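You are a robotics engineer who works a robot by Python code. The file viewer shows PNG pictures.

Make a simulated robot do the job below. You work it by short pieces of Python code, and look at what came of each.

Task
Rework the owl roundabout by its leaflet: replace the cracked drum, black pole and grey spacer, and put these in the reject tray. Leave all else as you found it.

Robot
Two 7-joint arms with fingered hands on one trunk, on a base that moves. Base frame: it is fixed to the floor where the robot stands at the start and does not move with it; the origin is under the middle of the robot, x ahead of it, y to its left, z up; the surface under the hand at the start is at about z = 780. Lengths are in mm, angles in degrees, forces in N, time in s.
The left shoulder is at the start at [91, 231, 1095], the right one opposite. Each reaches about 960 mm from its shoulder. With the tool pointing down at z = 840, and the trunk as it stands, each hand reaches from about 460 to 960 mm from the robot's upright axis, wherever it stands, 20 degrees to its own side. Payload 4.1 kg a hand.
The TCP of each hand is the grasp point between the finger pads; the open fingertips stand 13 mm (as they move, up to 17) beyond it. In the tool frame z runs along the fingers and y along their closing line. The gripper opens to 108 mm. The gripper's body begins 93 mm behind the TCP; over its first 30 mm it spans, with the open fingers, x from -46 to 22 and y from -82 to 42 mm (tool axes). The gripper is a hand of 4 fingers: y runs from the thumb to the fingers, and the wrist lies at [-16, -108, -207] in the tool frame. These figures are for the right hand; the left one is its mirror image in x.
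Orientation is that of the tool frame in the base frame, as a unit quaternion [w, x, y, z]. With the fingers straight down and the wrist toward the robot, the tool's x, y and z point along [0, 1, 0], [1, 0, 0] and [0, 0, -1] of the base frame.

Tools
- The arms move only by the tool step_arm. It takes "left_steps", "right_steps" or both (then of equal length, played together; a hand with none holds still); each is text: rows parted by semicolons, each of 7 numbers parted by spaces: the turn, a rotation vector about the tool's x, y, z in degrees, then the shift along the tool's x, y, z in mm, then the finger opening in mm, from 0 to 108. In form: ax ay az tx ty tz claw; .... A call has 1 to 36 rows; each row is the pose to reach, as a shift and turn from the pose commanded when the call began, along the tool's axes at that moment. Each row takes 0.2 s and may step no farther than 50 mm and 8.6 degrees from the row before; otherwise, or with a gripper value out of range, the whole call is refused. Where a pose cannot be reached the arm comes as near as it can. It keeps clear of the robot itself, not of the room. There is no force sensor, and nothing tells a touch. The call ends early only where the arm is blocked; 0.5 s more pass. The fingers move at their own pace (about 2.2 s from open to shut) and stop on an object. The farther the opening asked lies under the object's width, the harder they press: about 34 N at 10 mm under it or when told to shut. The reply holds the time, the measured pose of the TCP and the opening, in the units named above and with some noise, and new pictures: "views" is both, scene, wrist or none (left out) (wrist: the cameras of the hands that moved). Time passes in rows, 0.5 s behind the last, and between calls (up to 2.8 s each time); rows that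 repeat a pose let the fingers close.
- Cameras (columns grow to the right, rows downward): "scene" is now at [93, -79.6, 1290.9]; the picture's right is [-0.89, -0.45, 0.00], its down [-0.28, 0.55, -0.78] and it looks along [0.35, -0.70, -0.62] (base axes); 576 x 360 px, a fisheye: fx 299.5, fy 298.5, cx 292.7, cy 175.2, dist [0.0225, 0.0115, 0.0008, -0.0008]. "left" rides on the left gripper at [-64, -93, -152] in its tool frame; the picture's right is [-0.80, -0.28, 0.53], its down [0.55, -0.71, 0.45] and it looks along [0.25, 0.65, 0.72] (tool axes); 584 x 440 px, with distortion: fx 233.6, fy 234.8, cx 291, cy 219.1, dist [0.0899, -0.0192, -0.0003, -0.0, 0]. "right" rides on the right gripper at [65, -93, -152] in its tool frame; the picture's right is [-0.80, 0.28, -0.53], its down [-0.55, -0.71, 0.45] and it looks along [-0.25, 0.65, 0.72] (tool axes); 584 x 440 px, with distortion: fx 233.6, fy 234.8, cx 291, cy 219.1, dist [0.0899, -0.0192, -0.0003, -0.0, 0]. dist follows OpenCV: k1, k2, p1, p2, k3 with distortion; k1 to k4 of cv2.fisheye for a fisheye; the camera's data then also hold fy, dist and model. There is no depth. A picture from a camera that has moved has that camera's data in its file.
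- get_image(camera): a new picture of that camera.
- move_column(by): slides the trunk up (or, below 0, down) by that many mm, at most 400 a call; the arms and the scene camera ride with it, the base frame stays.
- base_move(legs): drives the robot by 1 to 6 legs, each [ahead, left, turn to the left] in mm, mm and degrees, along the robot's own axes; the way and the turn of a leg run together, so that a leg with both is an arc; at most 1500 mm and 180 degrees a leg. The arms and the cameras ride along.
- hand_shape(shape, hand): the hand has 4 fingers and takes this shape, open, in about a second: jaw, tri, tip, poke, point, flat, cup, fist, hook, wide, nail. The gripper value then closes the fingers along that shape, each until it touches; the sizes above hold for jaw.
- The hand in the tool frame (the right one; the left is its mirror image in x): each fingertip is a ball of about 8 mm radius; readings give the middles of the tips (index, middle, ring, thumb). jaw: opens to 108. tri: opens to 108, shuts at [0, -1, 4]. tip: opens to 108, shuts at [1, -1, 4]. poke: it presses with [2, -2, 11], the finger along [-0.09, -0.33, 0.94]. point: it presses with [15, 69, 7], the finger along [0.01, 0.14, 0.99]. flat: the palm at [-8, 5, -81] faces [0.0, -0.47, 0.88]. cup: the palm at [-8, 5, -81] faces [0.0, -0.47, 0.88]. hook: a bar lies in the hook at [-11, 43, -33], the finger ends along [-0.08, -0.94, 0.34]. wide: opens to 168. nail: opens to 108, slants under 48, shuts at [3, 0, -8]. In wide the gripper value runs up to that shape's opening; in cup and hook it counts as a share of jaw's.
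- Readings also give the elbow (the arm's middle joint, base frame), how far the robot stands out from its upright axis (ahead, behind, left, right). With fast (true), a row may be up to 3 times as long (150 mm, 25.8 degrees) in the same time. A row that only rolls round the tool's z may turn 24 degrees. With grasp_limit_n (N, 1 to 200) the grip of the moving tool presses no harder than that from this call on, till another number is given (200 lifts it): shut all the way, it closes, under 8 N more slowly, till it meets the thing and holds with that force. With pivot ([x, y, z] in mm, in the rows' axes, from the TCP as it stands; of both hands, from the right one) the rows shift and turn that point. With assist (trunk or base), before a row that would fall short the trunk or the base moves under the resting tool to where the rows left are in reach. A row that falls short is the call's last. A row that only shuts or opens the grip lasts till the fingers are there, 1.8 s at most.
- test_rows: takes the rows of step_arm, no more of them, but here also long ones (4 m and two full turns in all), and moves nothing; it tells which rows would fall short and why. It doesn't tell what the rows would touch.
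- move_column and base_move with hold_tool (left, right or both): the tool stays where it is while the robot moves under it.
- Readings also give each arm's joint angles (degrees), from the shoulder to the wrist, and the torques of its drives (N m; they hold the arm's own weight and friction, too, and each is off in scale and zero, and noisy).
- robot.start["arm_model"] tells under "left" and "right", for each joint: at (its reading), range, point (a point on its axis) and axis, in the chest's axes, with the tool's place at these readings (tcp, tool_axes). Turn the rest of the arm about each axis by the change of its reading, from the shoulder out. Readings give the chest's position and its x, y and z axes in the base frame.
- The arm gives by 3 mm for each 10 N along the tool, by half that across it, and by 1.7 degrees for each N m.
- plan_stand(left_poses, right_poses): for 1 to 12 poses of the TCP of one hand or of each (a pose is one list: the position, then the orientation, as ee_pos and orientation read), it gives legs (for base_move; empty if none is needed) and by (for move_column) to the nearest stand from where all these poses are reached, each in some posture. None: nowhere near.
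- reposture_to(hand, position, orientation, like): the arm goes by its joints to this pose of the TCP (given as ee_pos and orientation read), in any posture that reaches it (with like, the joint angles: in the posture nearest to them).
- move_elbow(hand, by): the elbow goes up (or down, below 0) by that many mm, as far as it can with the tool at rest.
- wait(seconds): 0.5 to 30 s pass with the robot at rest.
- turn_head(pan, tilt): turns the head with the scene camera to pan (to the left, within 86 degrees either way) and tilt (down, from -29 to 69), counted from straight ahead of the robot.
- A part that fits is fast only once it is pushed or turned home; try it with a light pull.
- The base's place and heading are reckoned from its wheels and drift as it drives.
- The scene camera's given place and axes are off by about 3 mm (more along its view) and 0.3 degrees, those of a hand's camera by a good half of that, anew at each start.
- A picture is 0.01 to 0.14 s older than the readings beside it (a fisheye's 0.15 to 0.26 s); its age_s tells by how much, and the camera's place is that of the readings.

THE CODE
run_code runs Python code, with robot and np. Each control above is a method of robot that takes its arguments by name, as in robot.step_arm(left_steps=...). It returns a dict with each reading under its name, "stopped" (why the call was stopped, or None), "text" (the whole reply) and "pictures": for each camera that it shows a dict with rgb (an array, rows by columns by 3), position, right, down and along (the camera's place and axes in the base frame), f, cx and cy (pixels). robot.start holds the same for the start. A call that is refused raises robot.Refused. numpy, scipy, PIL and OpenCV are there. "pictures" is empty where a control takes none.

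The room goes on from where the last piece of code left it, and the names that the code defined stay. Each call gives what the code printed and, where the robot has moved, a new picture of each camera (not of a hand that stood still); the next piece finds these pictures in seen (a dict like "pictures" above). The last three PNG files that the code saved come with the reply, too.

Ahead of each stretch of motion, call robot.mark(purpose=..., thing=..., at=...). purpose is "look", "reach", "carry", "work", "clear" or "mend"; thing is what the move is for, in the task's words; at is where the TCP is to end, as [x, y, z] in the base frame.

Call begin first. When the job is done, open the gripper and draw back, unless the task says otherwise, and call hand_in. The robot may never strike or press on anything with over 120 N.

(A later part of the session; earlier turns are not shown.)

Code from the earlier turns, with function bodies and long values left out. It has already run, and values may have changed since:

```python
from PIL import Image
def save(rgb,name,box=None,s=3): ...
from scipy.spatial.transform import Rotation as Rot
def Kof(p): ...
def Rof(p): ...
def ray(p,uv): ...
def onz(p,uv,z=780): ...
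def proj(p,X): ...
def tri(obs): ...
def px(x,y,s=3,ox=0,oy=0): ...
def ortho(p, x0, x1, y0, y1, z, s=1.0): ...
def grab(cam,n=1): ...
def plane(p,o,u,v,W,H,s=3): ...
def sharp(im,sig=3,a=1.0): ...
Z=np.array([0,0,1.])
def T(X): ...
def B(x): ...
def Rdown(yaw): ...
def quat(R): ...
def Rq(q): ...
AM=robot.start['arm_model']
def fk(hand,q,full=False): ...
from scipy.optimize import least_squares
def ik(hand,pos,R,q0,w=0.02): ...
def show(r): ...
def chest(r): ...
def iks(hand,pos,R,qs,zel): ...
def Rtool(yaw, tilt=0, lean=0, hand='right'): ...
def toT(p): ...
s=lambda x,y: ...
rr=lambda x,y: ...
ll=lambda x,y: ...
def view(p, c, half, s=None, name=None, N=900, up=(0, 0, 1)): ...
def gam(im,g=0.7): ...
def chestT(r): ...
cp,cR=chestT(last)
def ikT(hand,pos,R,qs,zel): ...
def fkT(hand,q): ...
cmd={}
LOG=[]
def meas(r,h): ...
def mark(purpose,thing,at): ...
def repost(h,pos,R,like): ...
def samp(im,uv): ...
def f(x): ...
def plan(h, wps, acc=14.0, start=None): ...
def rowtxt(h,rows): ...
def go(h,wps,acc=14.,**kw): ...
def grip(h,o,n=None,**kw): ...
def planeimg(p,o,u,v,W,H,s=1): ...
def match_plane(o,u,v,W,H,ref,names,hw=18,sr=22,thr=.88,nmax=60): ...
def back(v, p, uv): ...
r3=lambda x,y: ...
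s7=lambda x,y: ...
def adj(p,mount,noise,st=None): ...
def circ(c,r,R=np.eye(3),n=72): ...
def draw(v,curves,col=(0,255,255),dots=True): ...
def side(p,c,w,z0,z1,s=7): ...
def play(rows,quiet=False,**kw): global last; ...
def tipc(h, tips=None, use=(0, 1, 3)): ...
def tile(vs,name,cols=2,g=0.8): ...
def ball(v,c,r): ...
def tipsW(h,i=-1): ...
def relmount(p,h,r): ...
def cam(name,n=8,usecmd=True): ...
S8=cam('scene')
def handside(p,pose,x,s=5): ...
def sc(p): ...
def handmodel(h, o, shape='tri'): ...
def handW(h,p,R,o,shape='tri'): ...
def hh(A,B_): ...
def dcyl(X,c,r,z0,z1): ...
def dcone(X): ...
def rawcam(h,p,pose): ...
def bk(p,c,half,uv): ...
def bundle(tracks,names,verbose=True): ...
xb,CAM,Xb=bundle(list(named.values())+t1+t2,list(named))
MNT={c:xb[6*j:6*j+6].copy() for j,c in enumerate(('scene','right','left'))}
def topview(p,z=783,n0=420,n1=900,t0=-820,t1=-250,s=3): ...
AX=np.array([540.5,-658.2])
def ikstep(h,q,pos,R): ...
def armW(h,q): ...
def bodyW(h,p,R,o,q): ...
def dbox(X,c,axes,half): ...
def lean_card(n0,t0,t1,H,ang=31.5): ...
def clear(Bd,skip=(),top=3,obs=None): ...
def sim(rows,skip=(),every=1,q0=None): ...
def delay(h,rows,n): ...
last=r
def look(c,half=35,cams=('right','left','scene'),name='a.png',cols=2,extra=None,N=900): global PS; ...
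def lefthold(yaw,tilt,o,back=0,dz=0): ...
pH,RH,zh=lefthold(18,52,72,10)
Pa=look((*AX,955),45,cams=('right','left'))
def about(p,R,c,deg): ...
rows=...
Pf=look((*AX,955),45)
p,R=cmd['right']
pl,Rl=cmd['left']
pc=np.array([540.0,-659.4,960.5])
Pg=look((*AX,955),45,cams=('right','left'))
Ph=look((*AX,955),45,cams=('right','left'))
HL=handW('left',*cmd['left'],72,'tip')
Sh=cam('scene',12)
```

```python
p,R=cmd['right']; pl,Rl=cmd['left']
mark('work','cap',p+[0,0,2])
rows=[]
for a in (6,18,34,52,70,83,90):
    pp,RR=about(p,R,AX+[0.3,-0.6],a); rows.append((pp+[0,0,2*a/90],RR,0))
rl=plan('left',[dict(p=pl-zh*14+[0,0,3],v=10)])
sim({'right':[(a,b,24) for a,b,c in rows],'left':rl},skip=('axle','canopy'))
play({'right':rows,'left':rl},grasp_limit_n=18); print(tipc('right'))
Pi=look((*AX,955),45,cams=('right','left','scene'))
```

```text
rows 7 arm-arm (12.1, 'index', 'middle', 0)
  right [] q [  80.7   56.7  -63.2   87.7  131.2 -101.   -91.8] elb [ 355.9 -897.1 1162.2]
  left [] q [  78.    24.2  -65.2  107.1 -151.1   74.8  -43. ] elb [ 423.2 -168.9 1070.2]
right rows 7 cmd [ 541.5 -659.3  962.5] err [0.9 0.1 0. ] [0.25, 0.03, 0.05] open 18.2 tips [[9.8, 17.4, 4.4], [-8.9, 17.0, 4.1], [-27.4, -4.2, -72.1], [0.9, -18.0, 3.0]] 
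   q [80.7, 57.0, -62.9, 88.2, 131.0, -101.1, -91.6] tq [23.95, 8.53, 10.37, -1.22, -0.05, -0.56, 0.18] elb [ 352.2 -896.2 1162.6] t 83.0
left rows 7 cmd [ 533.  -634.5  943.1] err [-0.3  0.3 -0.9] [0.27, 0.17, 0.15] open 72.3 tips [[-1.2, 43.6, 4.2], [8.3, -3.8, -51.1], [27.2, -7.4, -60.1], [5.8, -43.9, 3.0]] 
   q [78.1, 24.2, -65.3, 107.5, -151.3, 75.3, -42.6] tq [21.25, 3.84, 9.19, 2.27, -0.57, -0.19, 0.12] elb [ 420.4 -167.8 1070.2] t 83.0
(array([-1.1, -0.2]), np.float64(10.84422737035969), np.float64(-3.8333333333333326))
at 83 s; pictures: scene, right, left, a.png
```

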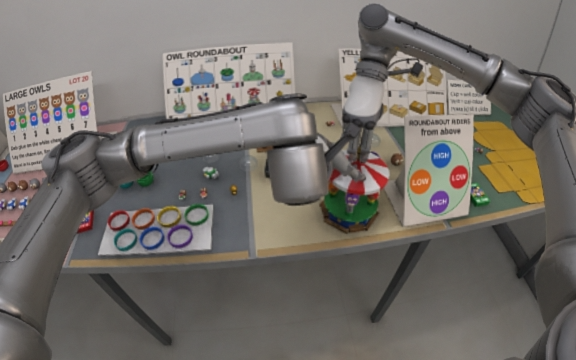

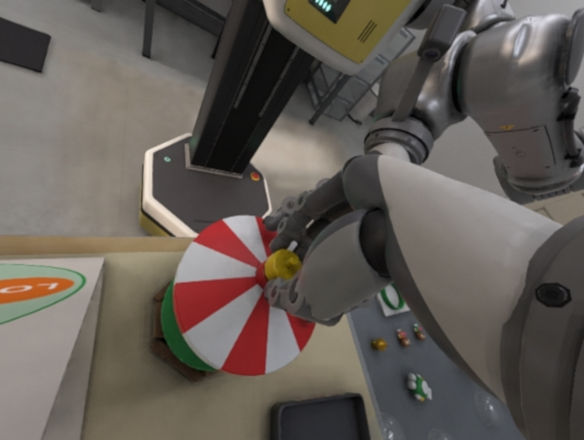

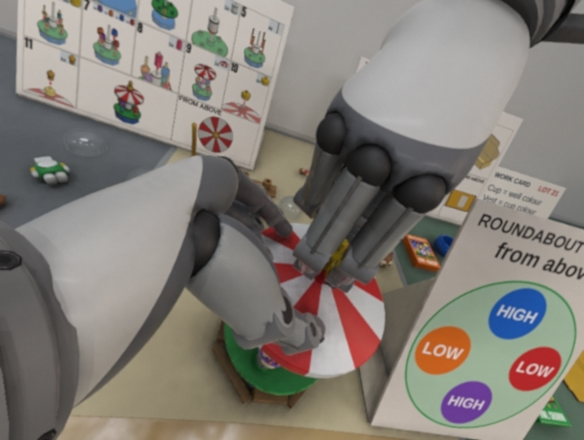

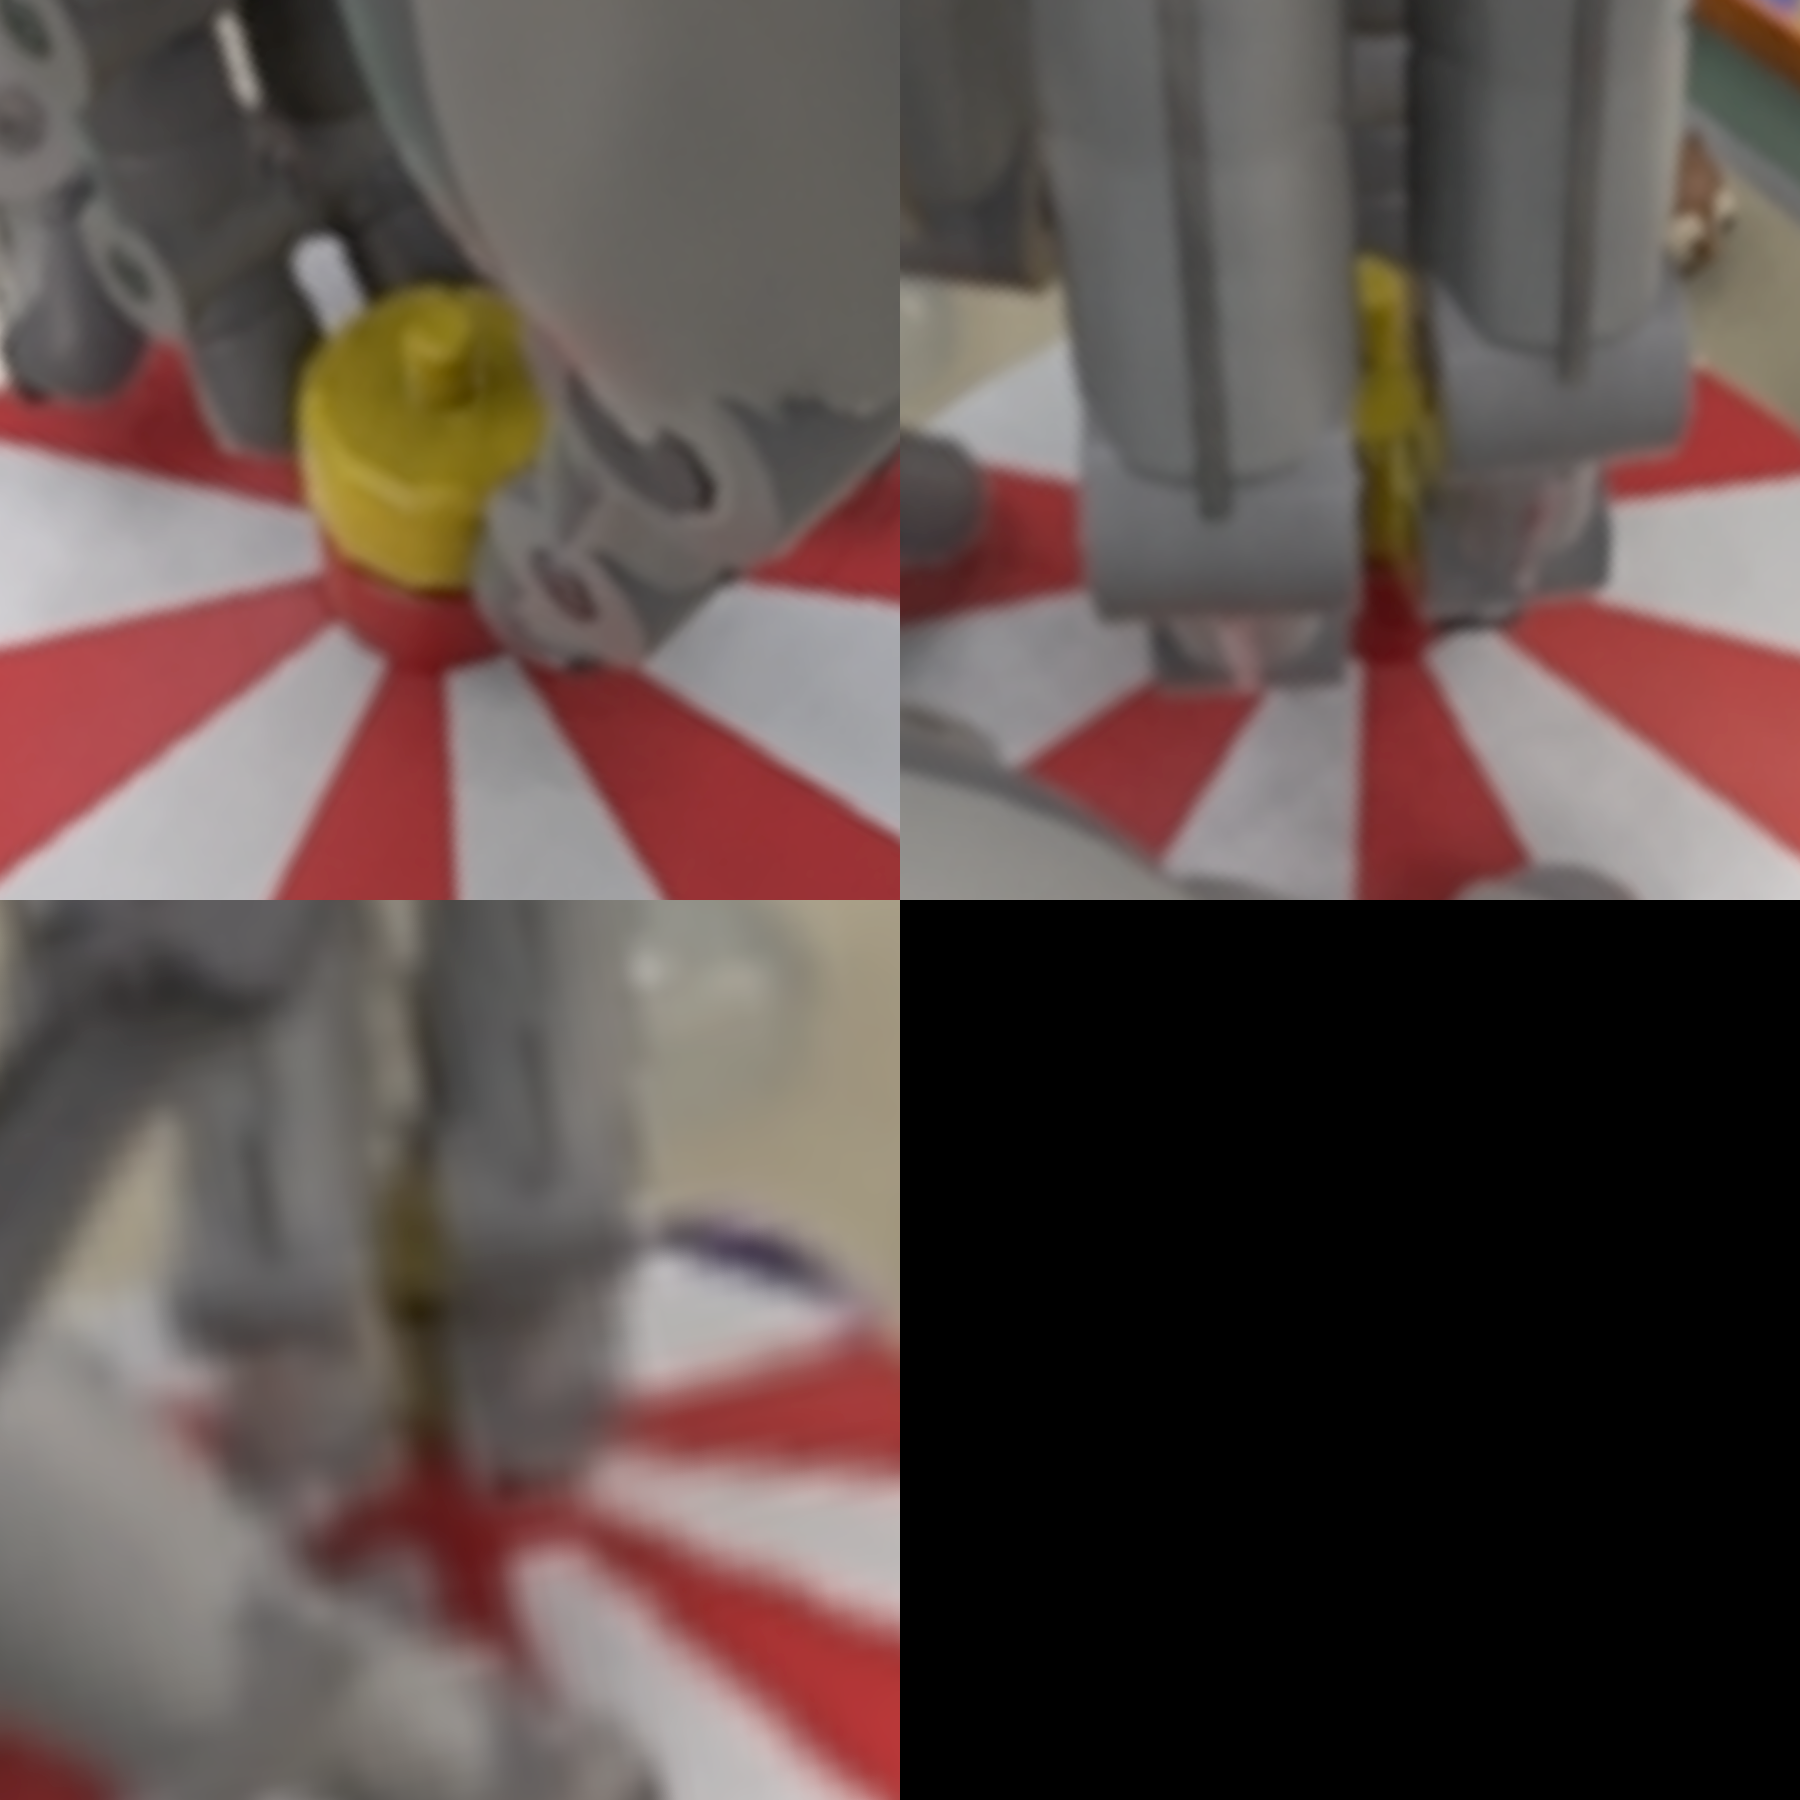

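```python
def frames(h,q):
    m=AM[h]; M=np.eye(3); ax=[];Rs=[]
    for i in range(7):
        a=np.array(m['axis'][i]); a=a/np.linalg.norm(a); ax.append(cR@M@a)
        M=M@Rot.from_rotvec(a*np.radians(q[i]-m['at'][i])).as_matrix(); Rs.append(cR@M)
    return np.array(ax),Rs
def greg(h,q):
    ax,Rs=frames(h,q); Y=np.zeros((7,21))
    for j in range(7):
        for i in range(j,7): Y[j,3*i:3*i+3]=np.cross(Z,ax[j])@Rs[i]
    return Y
FREE={'right':[([-22.2,80.5,57.2,126.8,89.4,-89.7,24.3],[3.32,16.48,7.96,-1.97,-1.26,0.64,0.06]),([-25.3,142.2,42.8,138.9,84.4,-44.5,82.0],[10.5,3.87,5.84,-6.69,-1.35,-0.01,0.1]),([69.0,74.0,-38.4,125.8,89.5,-75.4,29.5],[16.8,8.14,8.97,-2.94,-1.27,0.51,0.04])],
 'left':[([106.0,38.4,-67.0,84.8,-105.1,90.0,-111.5],[22.52,6.75,8.25,-2.5,-0.07,-0.22,0.13]),([88.4,82.0,-62.1,90.2,-97.4,78.9,-142.1],[17.4,3.77,8.04,-2.28,0.31,-0.65,0.25]),([88.6,82.1,-62.4,90.4,-97.3,78.7,-141.9],[18.09,3.86,8.71,-1.96,0.3,-0.56,0.18])]}
for l in LOG:
    if l['h']=='right' and (l['o']>25 or l['t'] in (40.2,40.9,42.2,48.4)): FREE['right'].append((l['q'],l['tq']))
    if l['h']=='left' and l['t'] in (31.8,42.2,48.4,77.7,83.0): FREE['left'].append((l['q'],l['tq']))
SIG=np.array([.4,.4,.4,.35,.07,.06,.05]); GM={}
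def fitg(h):
    D=FREE[h]; Y=np.array([greg(h,q) for q,_ in D]); Tq=np.array([t for _,t in D])
    f=lambda x: np.r_[(((Y@x[:21])*(1+x[21:28])+x[28:35]-Tq)/SIG).ravel(),x[:21]/np.repeat([1,10,10,8,1,1,1],3),x[21:28]/.05,x[28:35]/(SIG*1.5)]
    s_=least_squares(f,np.zeros(35)); GM[h]=(s_.x,np.linalg.inv(s_.jac.T@s_.jac)); print(h,len(D),'rms',np.round(np.sqrt(((s_.fun[:7*len(D)].reshape(-1,7)*SIG)**2).mean(0)),2).tolist())
def force(h,q=None,tq=None):
    # force that the surroundings put on the fingertips (N, table frame), its uncertainty, and the twist about the upright
    q=last[h+'_joint angles'] if q is None else q; tq=last[h+'_joint torques'] if tq is None else tq
    x,C=GM[h]; Y=greg(h,q); d=(np.array(tq)-x[28:35])/(1+x[21:28])-Y@x[:21]
    Jp=np.c_[Y,np.diag(Y@x[:21]),np.eye(7)]; Cv=Jp@C@Jp.T+np.diag(SIG**2)
    p,R,pts=fkT(h,q); ax,_=frames(h,q); J=np.cross(ax,(p-pts)/1000); W=np.linalg.inv(Cv)
    Cf=np.linalg.inv(J.T@W@J); F=-Cf@J.T@W@d
    return np.round(F,1).tolist(),np.round(np.sqrt(np.diag(Cf)),1).tolist()
for h in FREE: fitg(h)
for l in LOG:
    if l['h']=='right': print(l['t'],l['cmd'][0],l['o'],force('right',l['q'],l['tq']))
for l in LOG:
    if l['h']=='left': print('L',l['t'],l['cmd'][0],force('left',l['q'],l['tq']))
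```

```text
right 15 rms [0.21, 0.23, 0.2, 0.15, 0.06, 0.04, 0.03]
left 8 rms [0.28, 0.44, 0.24, 0.24, 0.03, 0.05, 0.05]
20.8 [ 543. -659. 1028.] 48.1 ([-0.4, -0.1, 0.2], [0.6, 0.3, 0.7])
22.0 [ 540.5 -657.6  986.5] 33.6 ([-0.6, -0.3, 0.5], [0.6, 0.3, 0.7])
23.5 [ 540.5 -657.6  986.5] 11.4 ([-0.1, 0.0, -0.1], [0.6, 0.3, 0.7])
24.8 [ 540.5 -657.6  993. ] 8.9 ([0.2, -0.2, -5.0], [0.6, 0.3, 0.7])
26.0 [ 540.5 -657.6  986.5] 9.0 ([-0.9, 0.4, -1.1], [0.6, 0.3, 0.7])
34.4 [ 540.5 -657.6  996. ] 2.8 ([-3.8, -1.0, -1.4], [0.6, 0.3, 0.7])
37.4 [ 541.  -657.8  980. ] 30.7 ([-0.1, -0.0, -0.1], [0.6, 0.3, 0.7])
38.9 [ 541.  -657.8  980. ] 8.5 ([-0.4, 1.0, -1.2], [0.6, 0.3, 0.7])
40.2 [ 541.  -657.8  989. ] 5.4 ([-0.2, -0.2, 0.3], [0.6, 0.3, 0.7])
40.9 [ 541.  -657.8  989. ] 3.8 ([0.1, -0.0, -0.3], [0.6, 0.3, 0.7])
42.2 [ 541.  -657.8 1015. ] 5.7 ([-0.3, 0.3, 0.0], [0.6, 0.3, 0.7])
48.4 [ 640. -380.  794.] 2.4 ([0.1, 0.0, 0.1], [0.9, 0.5, 0.9])
50.0 [ 640. -380.  794.] 28.4 ([-0.2, -0.2, 0.2], [0.9, 0.5, 0.9])
54.5 [ 540.3 -658.   964.5] 41.4 ([-0.3, 0.1, 0.3], [0.7, 0.4, 0.8])
59.1 [ 539.3 -659.4  963.7] 19.6 ([-0.1, 0.7, 0.3], [0.7, 0.4, 0.8])
61.2 [ 539.3 -659.4  973.7] 12.6 ([0.8, 4.2, 0.2], [0.7, 0.4, 0.8])
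62.9 [ 539.6 -659.3  961. ] 31.9 ([0.5, 0.1, -0.4], [0.7, 0.4, 0.8])
64.2 [ 539.6 -659.3  961. ] 15.6 ([-1.1, -1.8, 1.5], [0.7, 0.4, 0.8])
65.2 [ 539.6 -659.3  968. ] 13.5 ([-0.2, -0.1, -12.3], [0.7, 0.4, 0.8])
66.2 [ 539.6 -659.3  972. ] 11.0 ([-0.3, -0.0, -18.5], [0.7, 0.4, 0.8])
67.6 [ 540.1 -659.6  972. ] 4.4 ([-1.1, 0.3, 1.3], [0.5, 0.4, 0.8])
72.5 [ 540. -659.  977.] 35.0 ([0.2, 0.2, -0.1], [0.7, 0.4, 0.8])
77.7 [ 540.  -659.4  960.5] 35.0 ([0.1, -0.0, 0.2], [0.7, 0.4, 0.8])
79.2 [ 540.  -659.4  960.5] 18.2 ([-0.6, -0.3, -0.5], [0.7, 0.4, 0.8])
80.3 [ 540.3 -659.5  960.5] 19.1 ([1.2, -1.2, 1.0], [0.6, 0.4, 0.8])
83.0 [ 541.5 -659.3  962.5] 18.2 ([1.2, 1.4, -3.4], [0.5, 0.6, 0.8])
L 31.8 [ 541.7 -656.9  949.8] ([-0.2, 0.6, 0.3], [0.6, 0.7, 0.7])
L 33.1 [ 541.7 -656.9  935.8] ([-0.9, 1.4, 3.9], [0.6, 0.7, 0.7])
L 40.2 [ 541.7 -656.9  934.6] ([0.3, -0.3, 5.1], [0.6, 0.7, 0.7])
L 42.2 [ 541.7 -656.9  942.6] ([0.2, -0.5, -0.4], [0.6, 0.7, 0.7])
L 48.4 [ 600. -200.  985.] ([0.3, 0.3, 0.1], [1.1, 0.7, 0.6])
L 59.1 [ 537.3 -647.8  935.1] ([0.7, 0.3, 6.6], [0.6, 0.7, 0.7])
L 66.2 [ 537.3 -647.8  932.6] ([0.3, 0.6, 14.0], [0.6, 0.7, 0.7])
L 72.5 [ 537.3 -647.8  934.6] ([0.9, -0.2, 4.9], [0.6, 0.7, 0.7])
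L 77.7 [ 537.3 -647.8  940.1] ([-0.2, -0.0, 0.4], [0.6, 0.7, 0.7])
L 83.0 [ 533.  -634.5  943.1] ([0.6, -1.0, -1.0], [0.6, 0.7, 0.7])
at 83 s; pictures: none, as the robot has not moved
```

```python
p,R=cmd['right']
mark('work','cap',(540,-659.4,961))
pl,Rl=cmd['left']
rows=[(p-[0,0,1],R,32),(p-[0,0,1.5],R,32),(p-[0,0,1.5],R,32)]
for a in (8,24,44,64,84,98,106):
    u=a/106; rows.append(((p-[0,0,1.5])*(1-u)+u*np.array([540,-659.4,960.5]),Rtool(146-a),32))
sim({'right':rows},skip=('canopy',))
play({'right':rows})
Pj=look((*AX,955),45,cams=('right','left'))
ims=[side(P_['left'],AX,22,925,985,15) for P_ in (dict(left=CAM['L16']),Pa,Pj)]
Image.fromarray(np.hstack(ims)[:,:1900]).save('a.png')
```

```text
rows 10 arm-arm (11.8, 'indextip', 'middletip', 7)
  right [('axle', 2.7, 'thumbtip', 6)] q [ 81.2  81.  -79.4 128.7  76.3 -46.1  33.6] elb [ 239.8 -996.1 1206.1]
right rows 10 cmd [ 540.  -659.4  960.5] err [-0.7 -0.1  0.7] [0.18, 0.18, 0.15] open 30.9 tips [[9.1, 24.5, 3.8], [-9.3, 24.0, 5.7], [-27.3, -7.2, -60.3], [-2.2, -23.4, 2.4]] 
   q [80.5, 81.0, -78.9, 128.8, 76.0, -46.1, 33.6] tq [15.53, 5.61, 9.17, -2.62, -1.29, 0.64, 0.02] elb [ 235.  -996.9 1210.2] t 85.6
at 86 s; pictures: scene, right, a.png
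```

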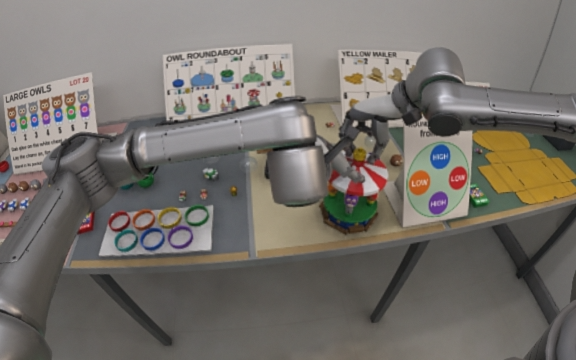

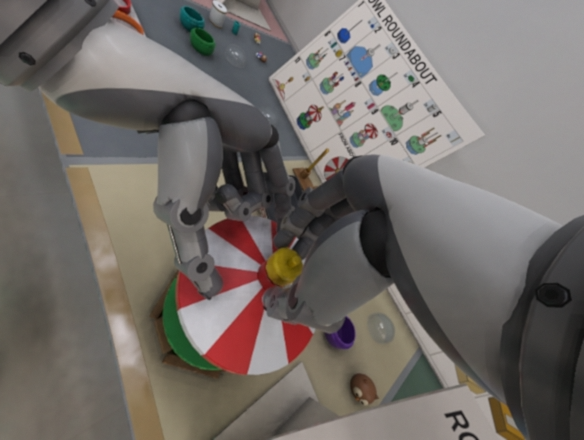

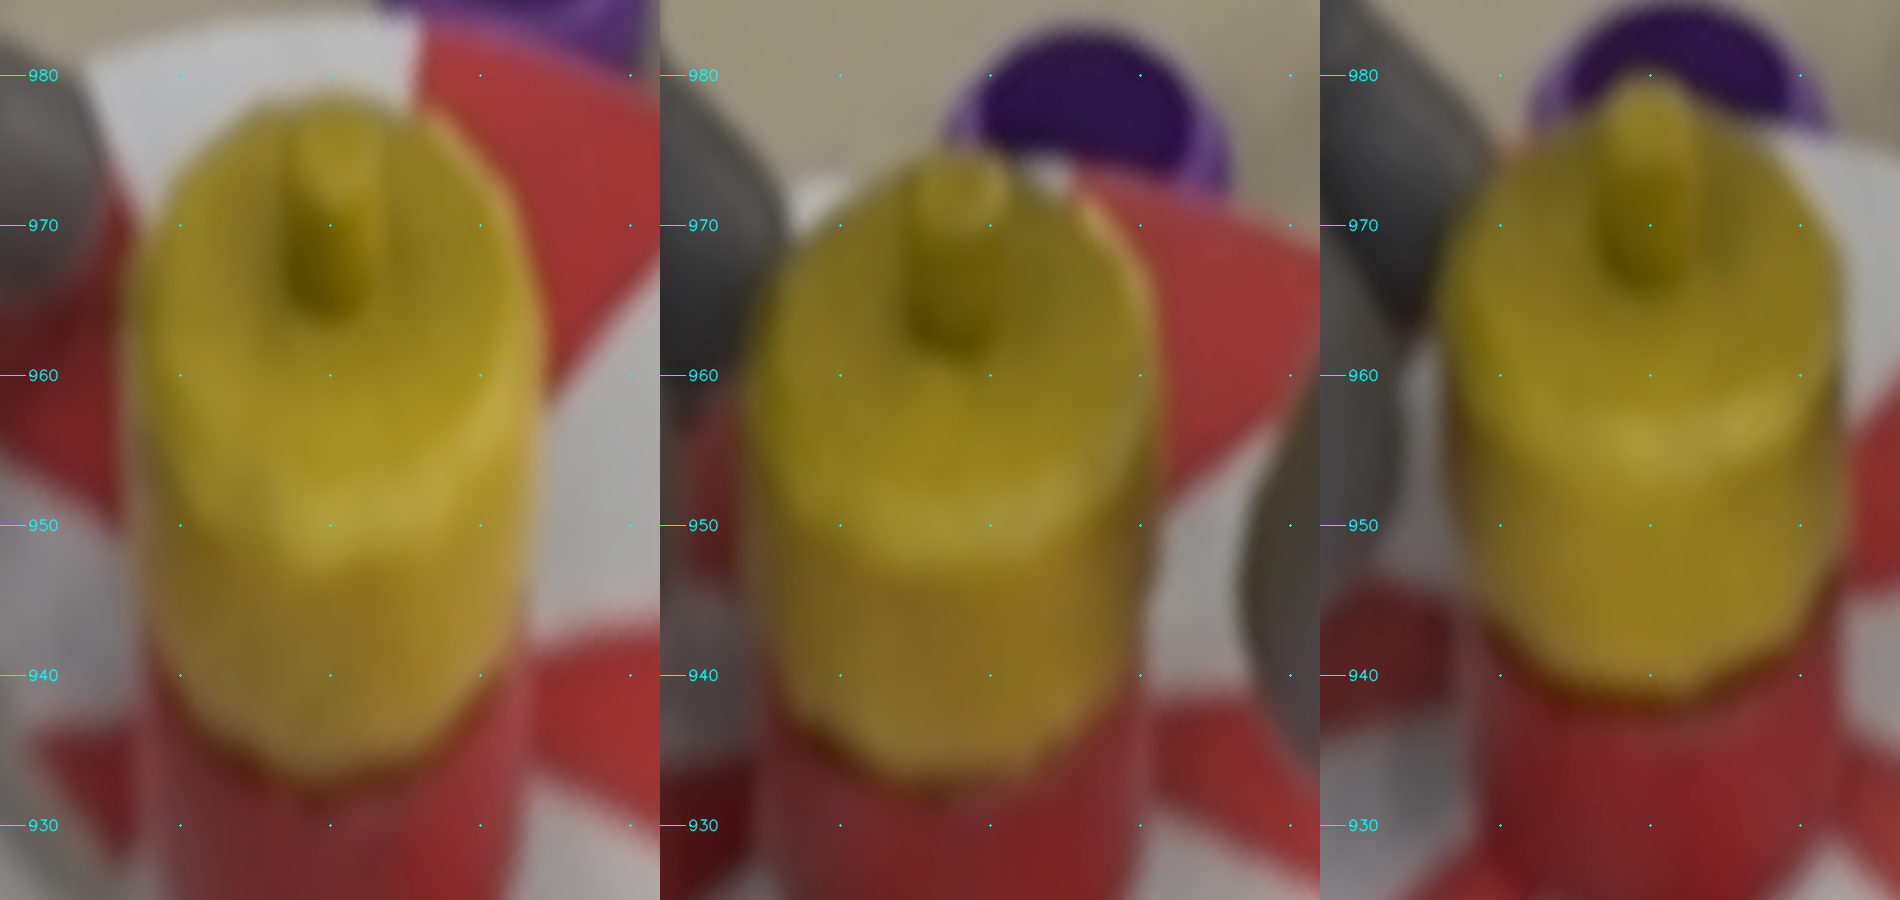

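```python
def frontc(p,r):
    o=np.array(p['position']); a=np.array([o[0]-AX[0],o[1]-AX[1]]); return AX+a/np.linalg.norm(a)*r
ims=[]
for nm,p in (('L16',CAM['L16']),('a',Pa['left']),('g',Pg['left']),('h',Ph['left']),('j',Pj['left'])):
    ims.append(side(p,frontc(p,12.5),12,928,972,15))
    o=np.array(p['position']); c=frontc(p,12.5); u=np.cross([*(AX-c)/12.5,0],Z)
    im=planeimg(p,np.array([*c,970.])-u*6,u,-Z,12,42,10).astype(float); pr=im[:,20:100].mean(1); z=970-np.arange(len(pr))/10
    g=pr[:,1]; i=np.argmin(np.gradient(g)[100:260])+100
    print(nm,'elev',round(np.degrees(np.arctan2(o[2]-950,np.hypot(*(o[:2]-c)))),1),'cap foot',z[i],'R',np.round(pr[i-10:i+45:5,0]).tolist())
top=np.hstack(ims); ims=[]
for nm,p in (('R16',CAM['R16']),('a',Pa['right']),('f',Pf['right']),('g',Pg['right']),('j',Pj['right'])): ims.append(side(p,frontc(p,12.5),12,928,972,15))
Image.fromarray(np.vstack([top,np.hstack(ims)])).save('a.png')
```

```text
L16 elev 55.2 cap foot 951.8 R [104.0, 98.0, 90.0, 83.0, 79.0, 79.0, 81.0, 85.0, 88.0, 90.0, 91.0]
a elev 50.0 cap foot 948.7 R [107.0, 100.0, 94.0, 89.0, 87.0, 88.0, 90.0, 92.0, 93.0, 94.0, 95.0]
g elev 51.1 cap foot 952.5 R [111.0, 104.0, 95.0, 88.0, 84.0, 85.0, 91.0, 98.0, 102.0, 104.0, 104.0]
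h elev 51.1 cap foot 952.6 R [114.0, 106.0, 98.0, 89.0, 85.0, 85.0, 90.0, 96.0, 100.0, 102.0, 102.0]
j elev 49.1 cap foot 953.4 R [117.0, 107.0, 95.0, 85.0, 79.0, 81.0, 87.0, 95.0, 101.0, 104.0, 106.0]
at 86 s; pictures: a.png
```

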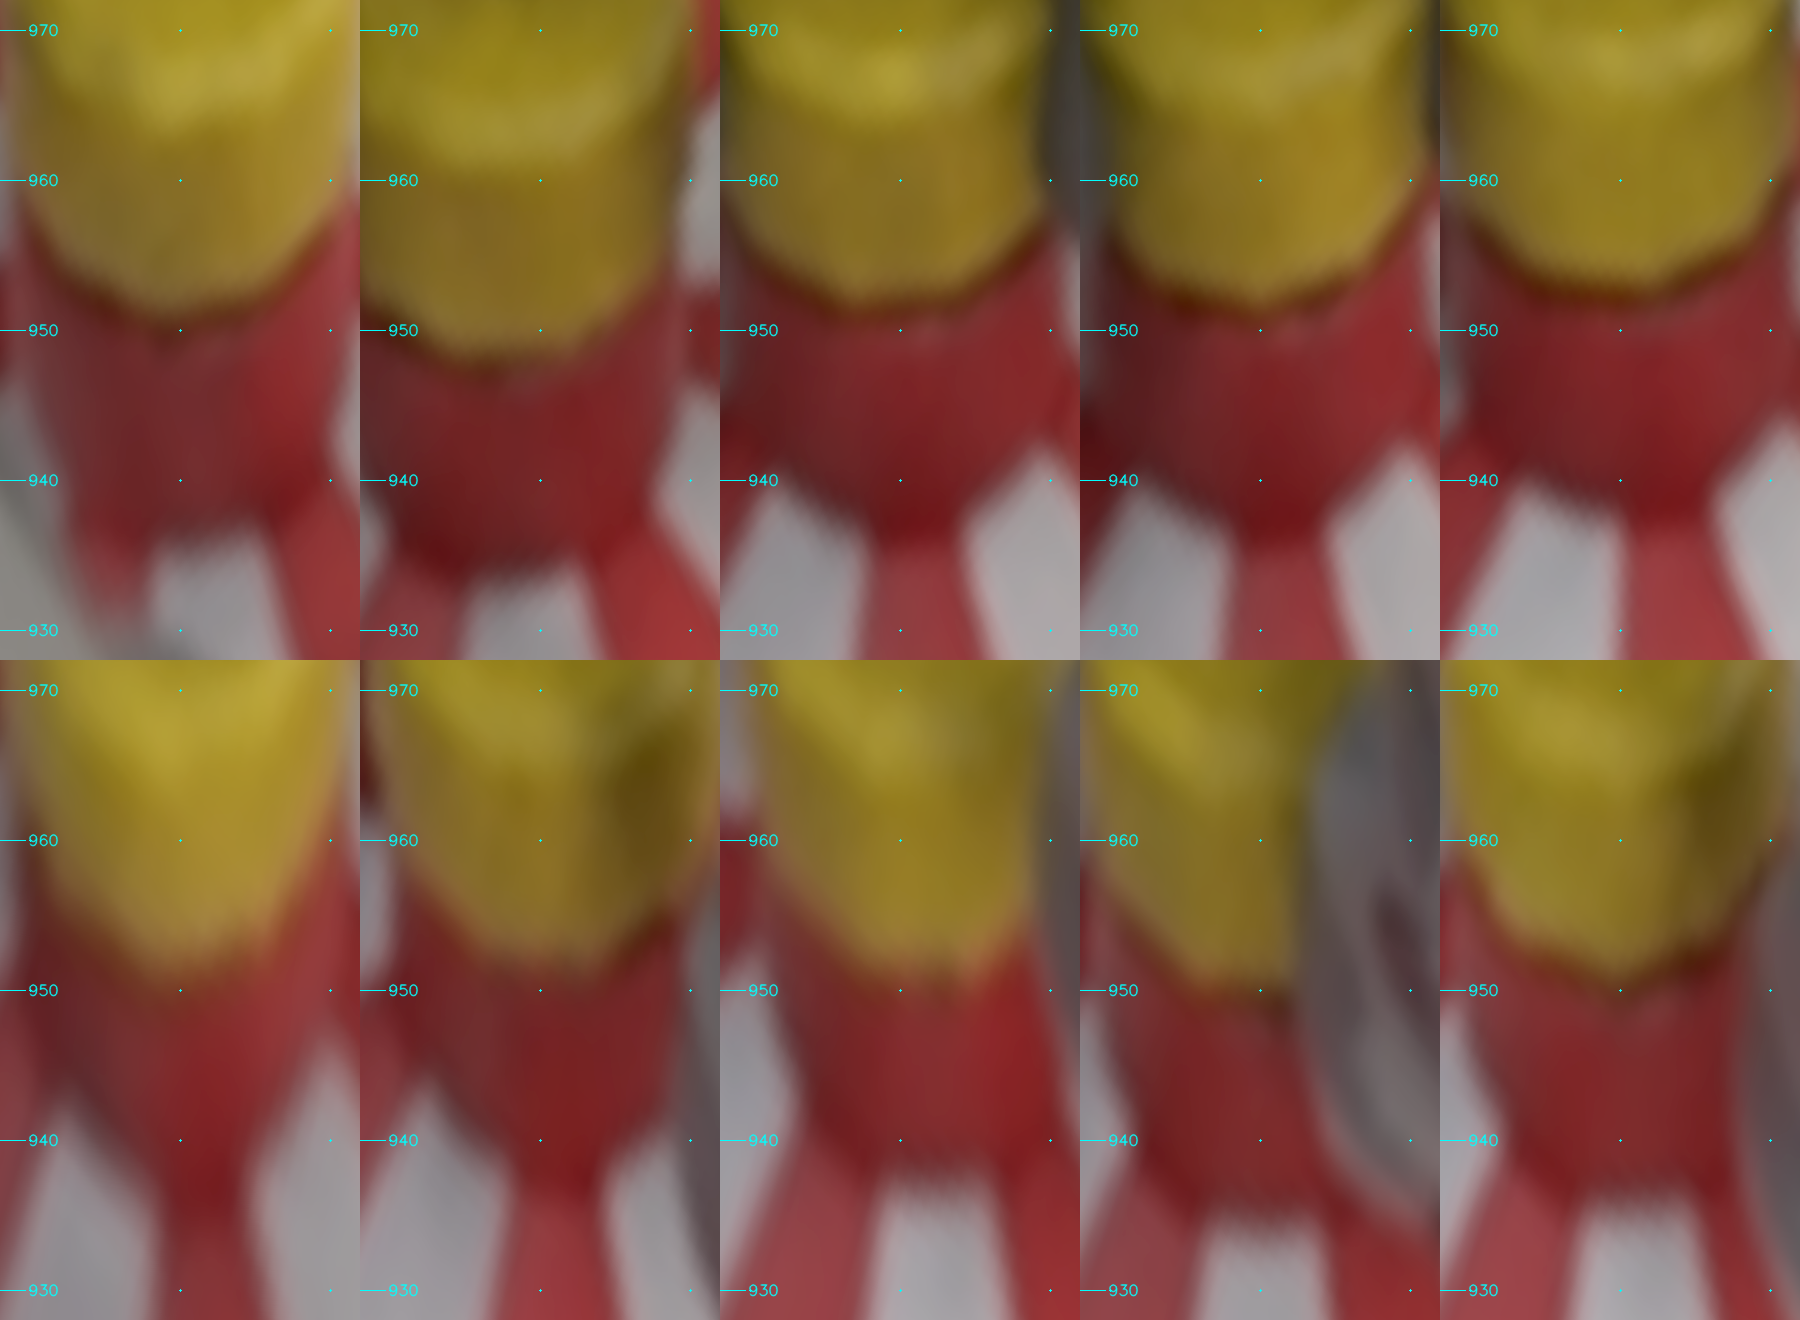

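```python
p,R=cmd['right']; pc=np.array([540.0,-659.2,959.8])
pH,RH,zh=lefthold(18,52,72,4); print(pH)
print(hh(handW('right',pc,R,22),handW('left',pH,RH,72,'tip')))
mark('work','cap',pc+[0,0,19])
play({'right':[(pc,R,32),(pc,R,0),(pc,R,0),(pc,R,0)]},grasp_limit_n=200); print(tipc('right'),force('right'))
play({'left':plan('left',[dict(p=pH+[0,0,3],R=RH,v=9,b=3),dict(p=pH-[0,0,0.5],v=4)])}); print(tipc('right'),last['right_fingertips'],force('left'),force('right'))
pl,Rl=cmd['left']
play({'right':[(pc+[0,0,z],R,0) for z in (4,9,14,19)],'left':[(pl-[0,0,z],Rl,72) for z in (2,4.5,7,9)]}); print(tipc('right'),force('left'),force('right'))
Pk=look((*AX,960),45,cams=('right','left'))
```

```text
[ 539.1 -653.5  938. ]
(np.float64(10.2), 'index', 'index')
right rows 4 cmd [ 540.  -659.2  959.8] err [-1.   0.2  0.3] [0.18, 0.18, 0.25] open 16.7 tips [[10.7, 17.8, 4.3], [-9.3, 15.8, 4.0], [-27.3, -5.9, -69.7], [-0.5, -16.3, 2.8]] 
   q [80.3, 80.9, -78.9, 128.9, 75.7, -46.0, 33.6] tq [16.61, 5.07, 10.06, -1.53, -1.21, 1.04, 0.09] elb [ 235.2 -997.3 1206.4] t 87.5
(array([-0.1,  2.8]), np.float64(10.202062300543997), np.float64(-3.7000000000000006)) ([0.2, -2.4, -0.0], [0.7, 0.4, 0.8])
left rows 4 cmd [ 539.1 -653.5  937.5] err [-0.7 -0.7 -0.3] [0.18, -0.08, 0.08] open 72.9 tips [[-0.9, 44.1, 3.6], [8.3, -3.8, -51.1], [27.2, -7.4, -60.1], [5.8, -43.9, 3.0]] 
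   q [78.2, 21.3, -66.0, 103.5, -152.6, 73.9, -42.9] tq [19.29, 4.25, 8.02, 1.34, -0.2, -0.13, 0.06] elb [ 419.5 -185.7 1072.1] t 88.8
(array([1.1, 3.5]), np.float64(6.149647643823478), np.float64(-1.9000000000000004)) [[11.0, 14.0, 2.6], [-9.6, 11.3, 2.2], [-27.1, -4.3, -70.8], [1.1, -11.0, 0.9]] ([-0.6, 0.7, 3.1], [0.6, 0.7, 0.7]) ([0.9, -1.7, -0.3], [0.7, 0.4, 0.8])
right rows 4 cmd [ 540.  -659.2  978.8] err [0.3 1.6 1.6] [0.18, -0.18, 0.15] open 3.9 tips [[10.6, 1.0, -1.0], [-11.0, -8.9, -5.7], [-26.9, -4.2, -70.2], [7.5, 20.6, -11.6]] 
   q [82.2, 81.3, -77.7, 128.4, 78.8, -47.5, 32.5] tq [15.89, 5.58, 9.41, -2.3, -1.42, 0.54, 0.02] elb [ 234.3 -996.  1216. ] t 90.1
left rows 4 cmd [ 539.1 -653.5  928.5] err [-1.   2.6  6.4] [-0.11, -0.38, 0.38] open 73.8 tips [[-1.5, 44.0, 3.9], [8.3, -3.8, -51.1], [27.2, -7.4, -60.1], [5.3, -45.0, 2.9]] 
   q [77.7, 21.4, -66.3, 103.6, -153.4, 73.5, -42.5] tq [15.36, 0.77, 0.8, 0.69, 1.34, 0.38, -0.39] elb [ 418.6 -184.7 1068.6] t 90.1
(array([10.2,  0.9]), np.float64(10.079541365372773), np.float64(6.1000000000000005)) ([-0.6, 4.4, 15.9], [0.6, 0.7, 0.7]) ([-0.5, -0.3, 0.8], [0.7, 0.4, 0.8])
at 92 s; pictures: scene, right, left, a.png
```

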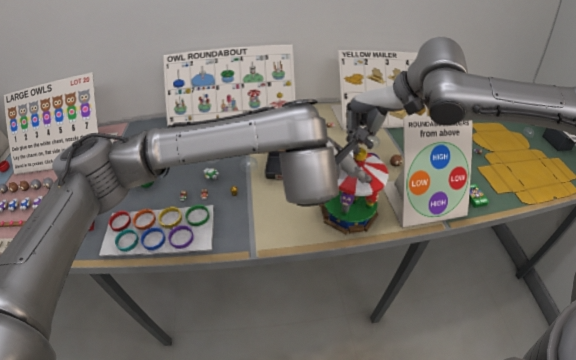

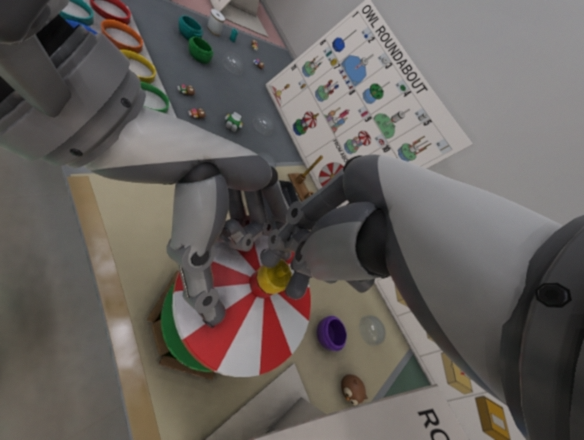

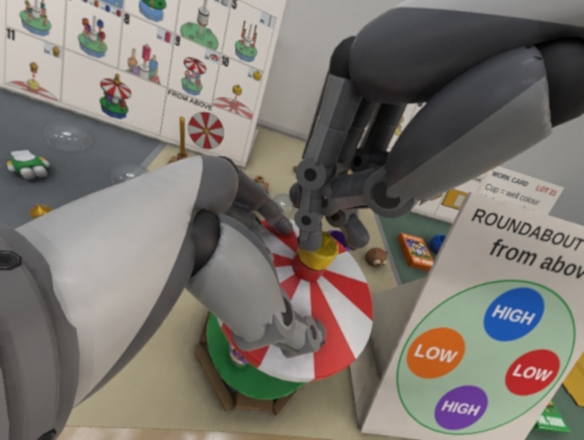

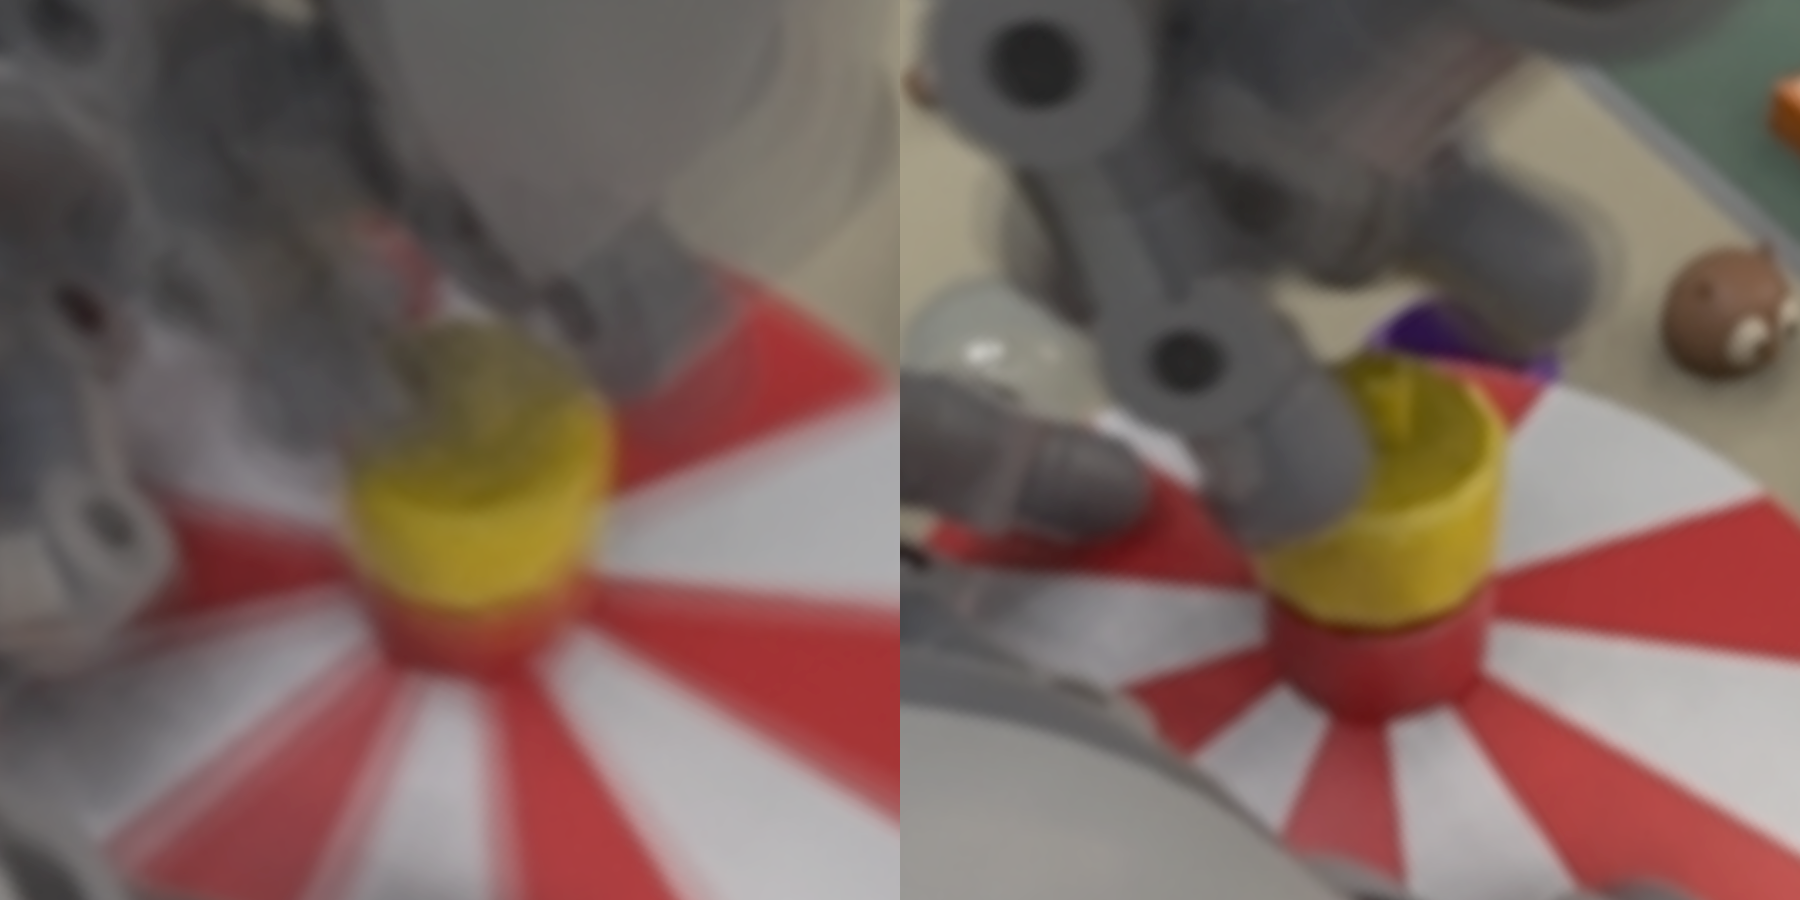

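```python
p,R=cmd['right']; pl,Rl=cmd['left']; pc=np.array([540.0,-659.4,961.0])
WATCH=(np.array([500,-505,875.]),Rtool(5,50,hand='left'))
def campose(h,p,R): return adj(rawcam(h,dict(CAM['L16'] if h=='left' else CAM['R16']),(np.array(p,float),R)),MNT[h],np.zeros(6))
c_=campose('left',*WATCH); print(c_['position'],proj(c_,[(*AX,975),(*AX,900),(*AX,830)]))
rl=plan('left',[dict(p=pl+[0,0,22],v=10,b=10),dict(p=pl-zh*125+[0,0,25],v=35,b=45),dict(p=WATCH[0],R=WATCH[1],v=30)])
rr_=[(p,R,34)]*6+plan('right',[dict(p=pc,o=34,v=7)])
rows={'left':rl,'right':rr_}; qq=sim(rows)
for y in (-30,0,40,100,150):
    q=qq['right']
    for yy in np.linspace(40,y,12): q,e=ikstep('right',q,pc,Rtool(yy))
    print(y,hh(bodyW('right',pc,Rtool(y),34,q),bodyW('left',*WATCH,72,qq['left'])),q,round(e,1))
```

```text
[ 401.8 -437.9 1021.3] [[500.4 150.8]
 [434.4 217.9]
 [395.3 258.5]]
rows 11 arm-arm (8.1, 'index', 'index', 1)
  left [('canopy', -3.9, 'thumbtip', 0), ('axle', 21.4, 'middle', 0)] q [  68.1   46.3  -70.9  121.3 -152.9   53.6  -51.9] elb [ 371.9  -16.5 1056.5]
  right [('axle', 3.7, 'thumbtip', 0), ('canopy', 14.7, 'thumbtip', 9)] q [ 80.6  80.9 -78.5 128.7  76.4 -46.5  33.4] elb [ 239.8 -996.6 1204.1]
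-30 (np.float64(126.8), 'camera', 'camera') [ 84.   66.7 -79.8 133.5  59.3 -95.3 115.2] 0.0
0 (np.float64(139.5), 'camera', 'camera') [ 80.4  75.1 -78.9 134.9  54.8 -72.8  85.8] 0.0
40 (np.float64(136.6), 'indextip', 'indextip') [ 80.6  80.9 -78.5 128.7  76.4 -46.5  33.4] 0.0
100 (np.float64(133.9), 'middletip', 'indextip') [ 79.4  70.4 -67.2 103.3 127.9 -69.  -55. ] 0.0
150 (np.float64(140.0), 'middletip', 'indextip') [  81.6   56.1  -64.6   87.4  131.4 -102.5  -95.1] 0.0
at 92 s; pictures: none, as the robot has not moved
```

```python
mark('look','cap',WATCH[0])
play(rows); FREE['left'].append((last['left_joint angles'],last['left_joint torques'])); FREE['right'].append((last['right_joint angles'],last['right_joint torques']))
W0=cam('left',24); Rw0=cam('right',12)
tile([view(W0,(*AX,955),32),view(W0,(*AX,880),115),view(Rw0,(*AX,955),32),view(W0,(*AX,800),85)],'a.png')
```

```text
left rows 11 cmd [ 500. -505.  875.] err [-0.9  0.2 -1.4] [0.17, -0.22, 0.14] open 72.5 tips [[-1.1, 42.8, 4.0], [8.3, -3.8, -51.1], [27.2, -7.4, -60.1], [5.4, -44.6, 3.1]] 
   q [67.6, 46.0, -71.1, 121.4, -154.2, 54.0, -51.5] tq [19.66, 4.11, 8.31, 2.28, -0.35, -0.2, 0.16] elb [ 364.4  -17.7 1057.8] t 95.7
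right rows 11 cmd [ 540.  -659.4  961. ] err [1.  1.  0.3] [0.15, 0.07, -0.01] open 34.5 tips [[10.0, 24.3, 3.8], [-9.9, 25.2, 4.2], [-27.2, -7.6, -59.7], [-1.8, -24.5, 2.8]] 
   q [80.0, 80.9, -78.3, 128.8, 75.7, -46.4, 33.6] tq [15.77, 5.66, 9.03, -2.43, -1.43, 0.62, 0.07] elb [ 234.8 -995.  1208.2] t 95.7
at 96 s; pictures: scene, right, left, a.png
```

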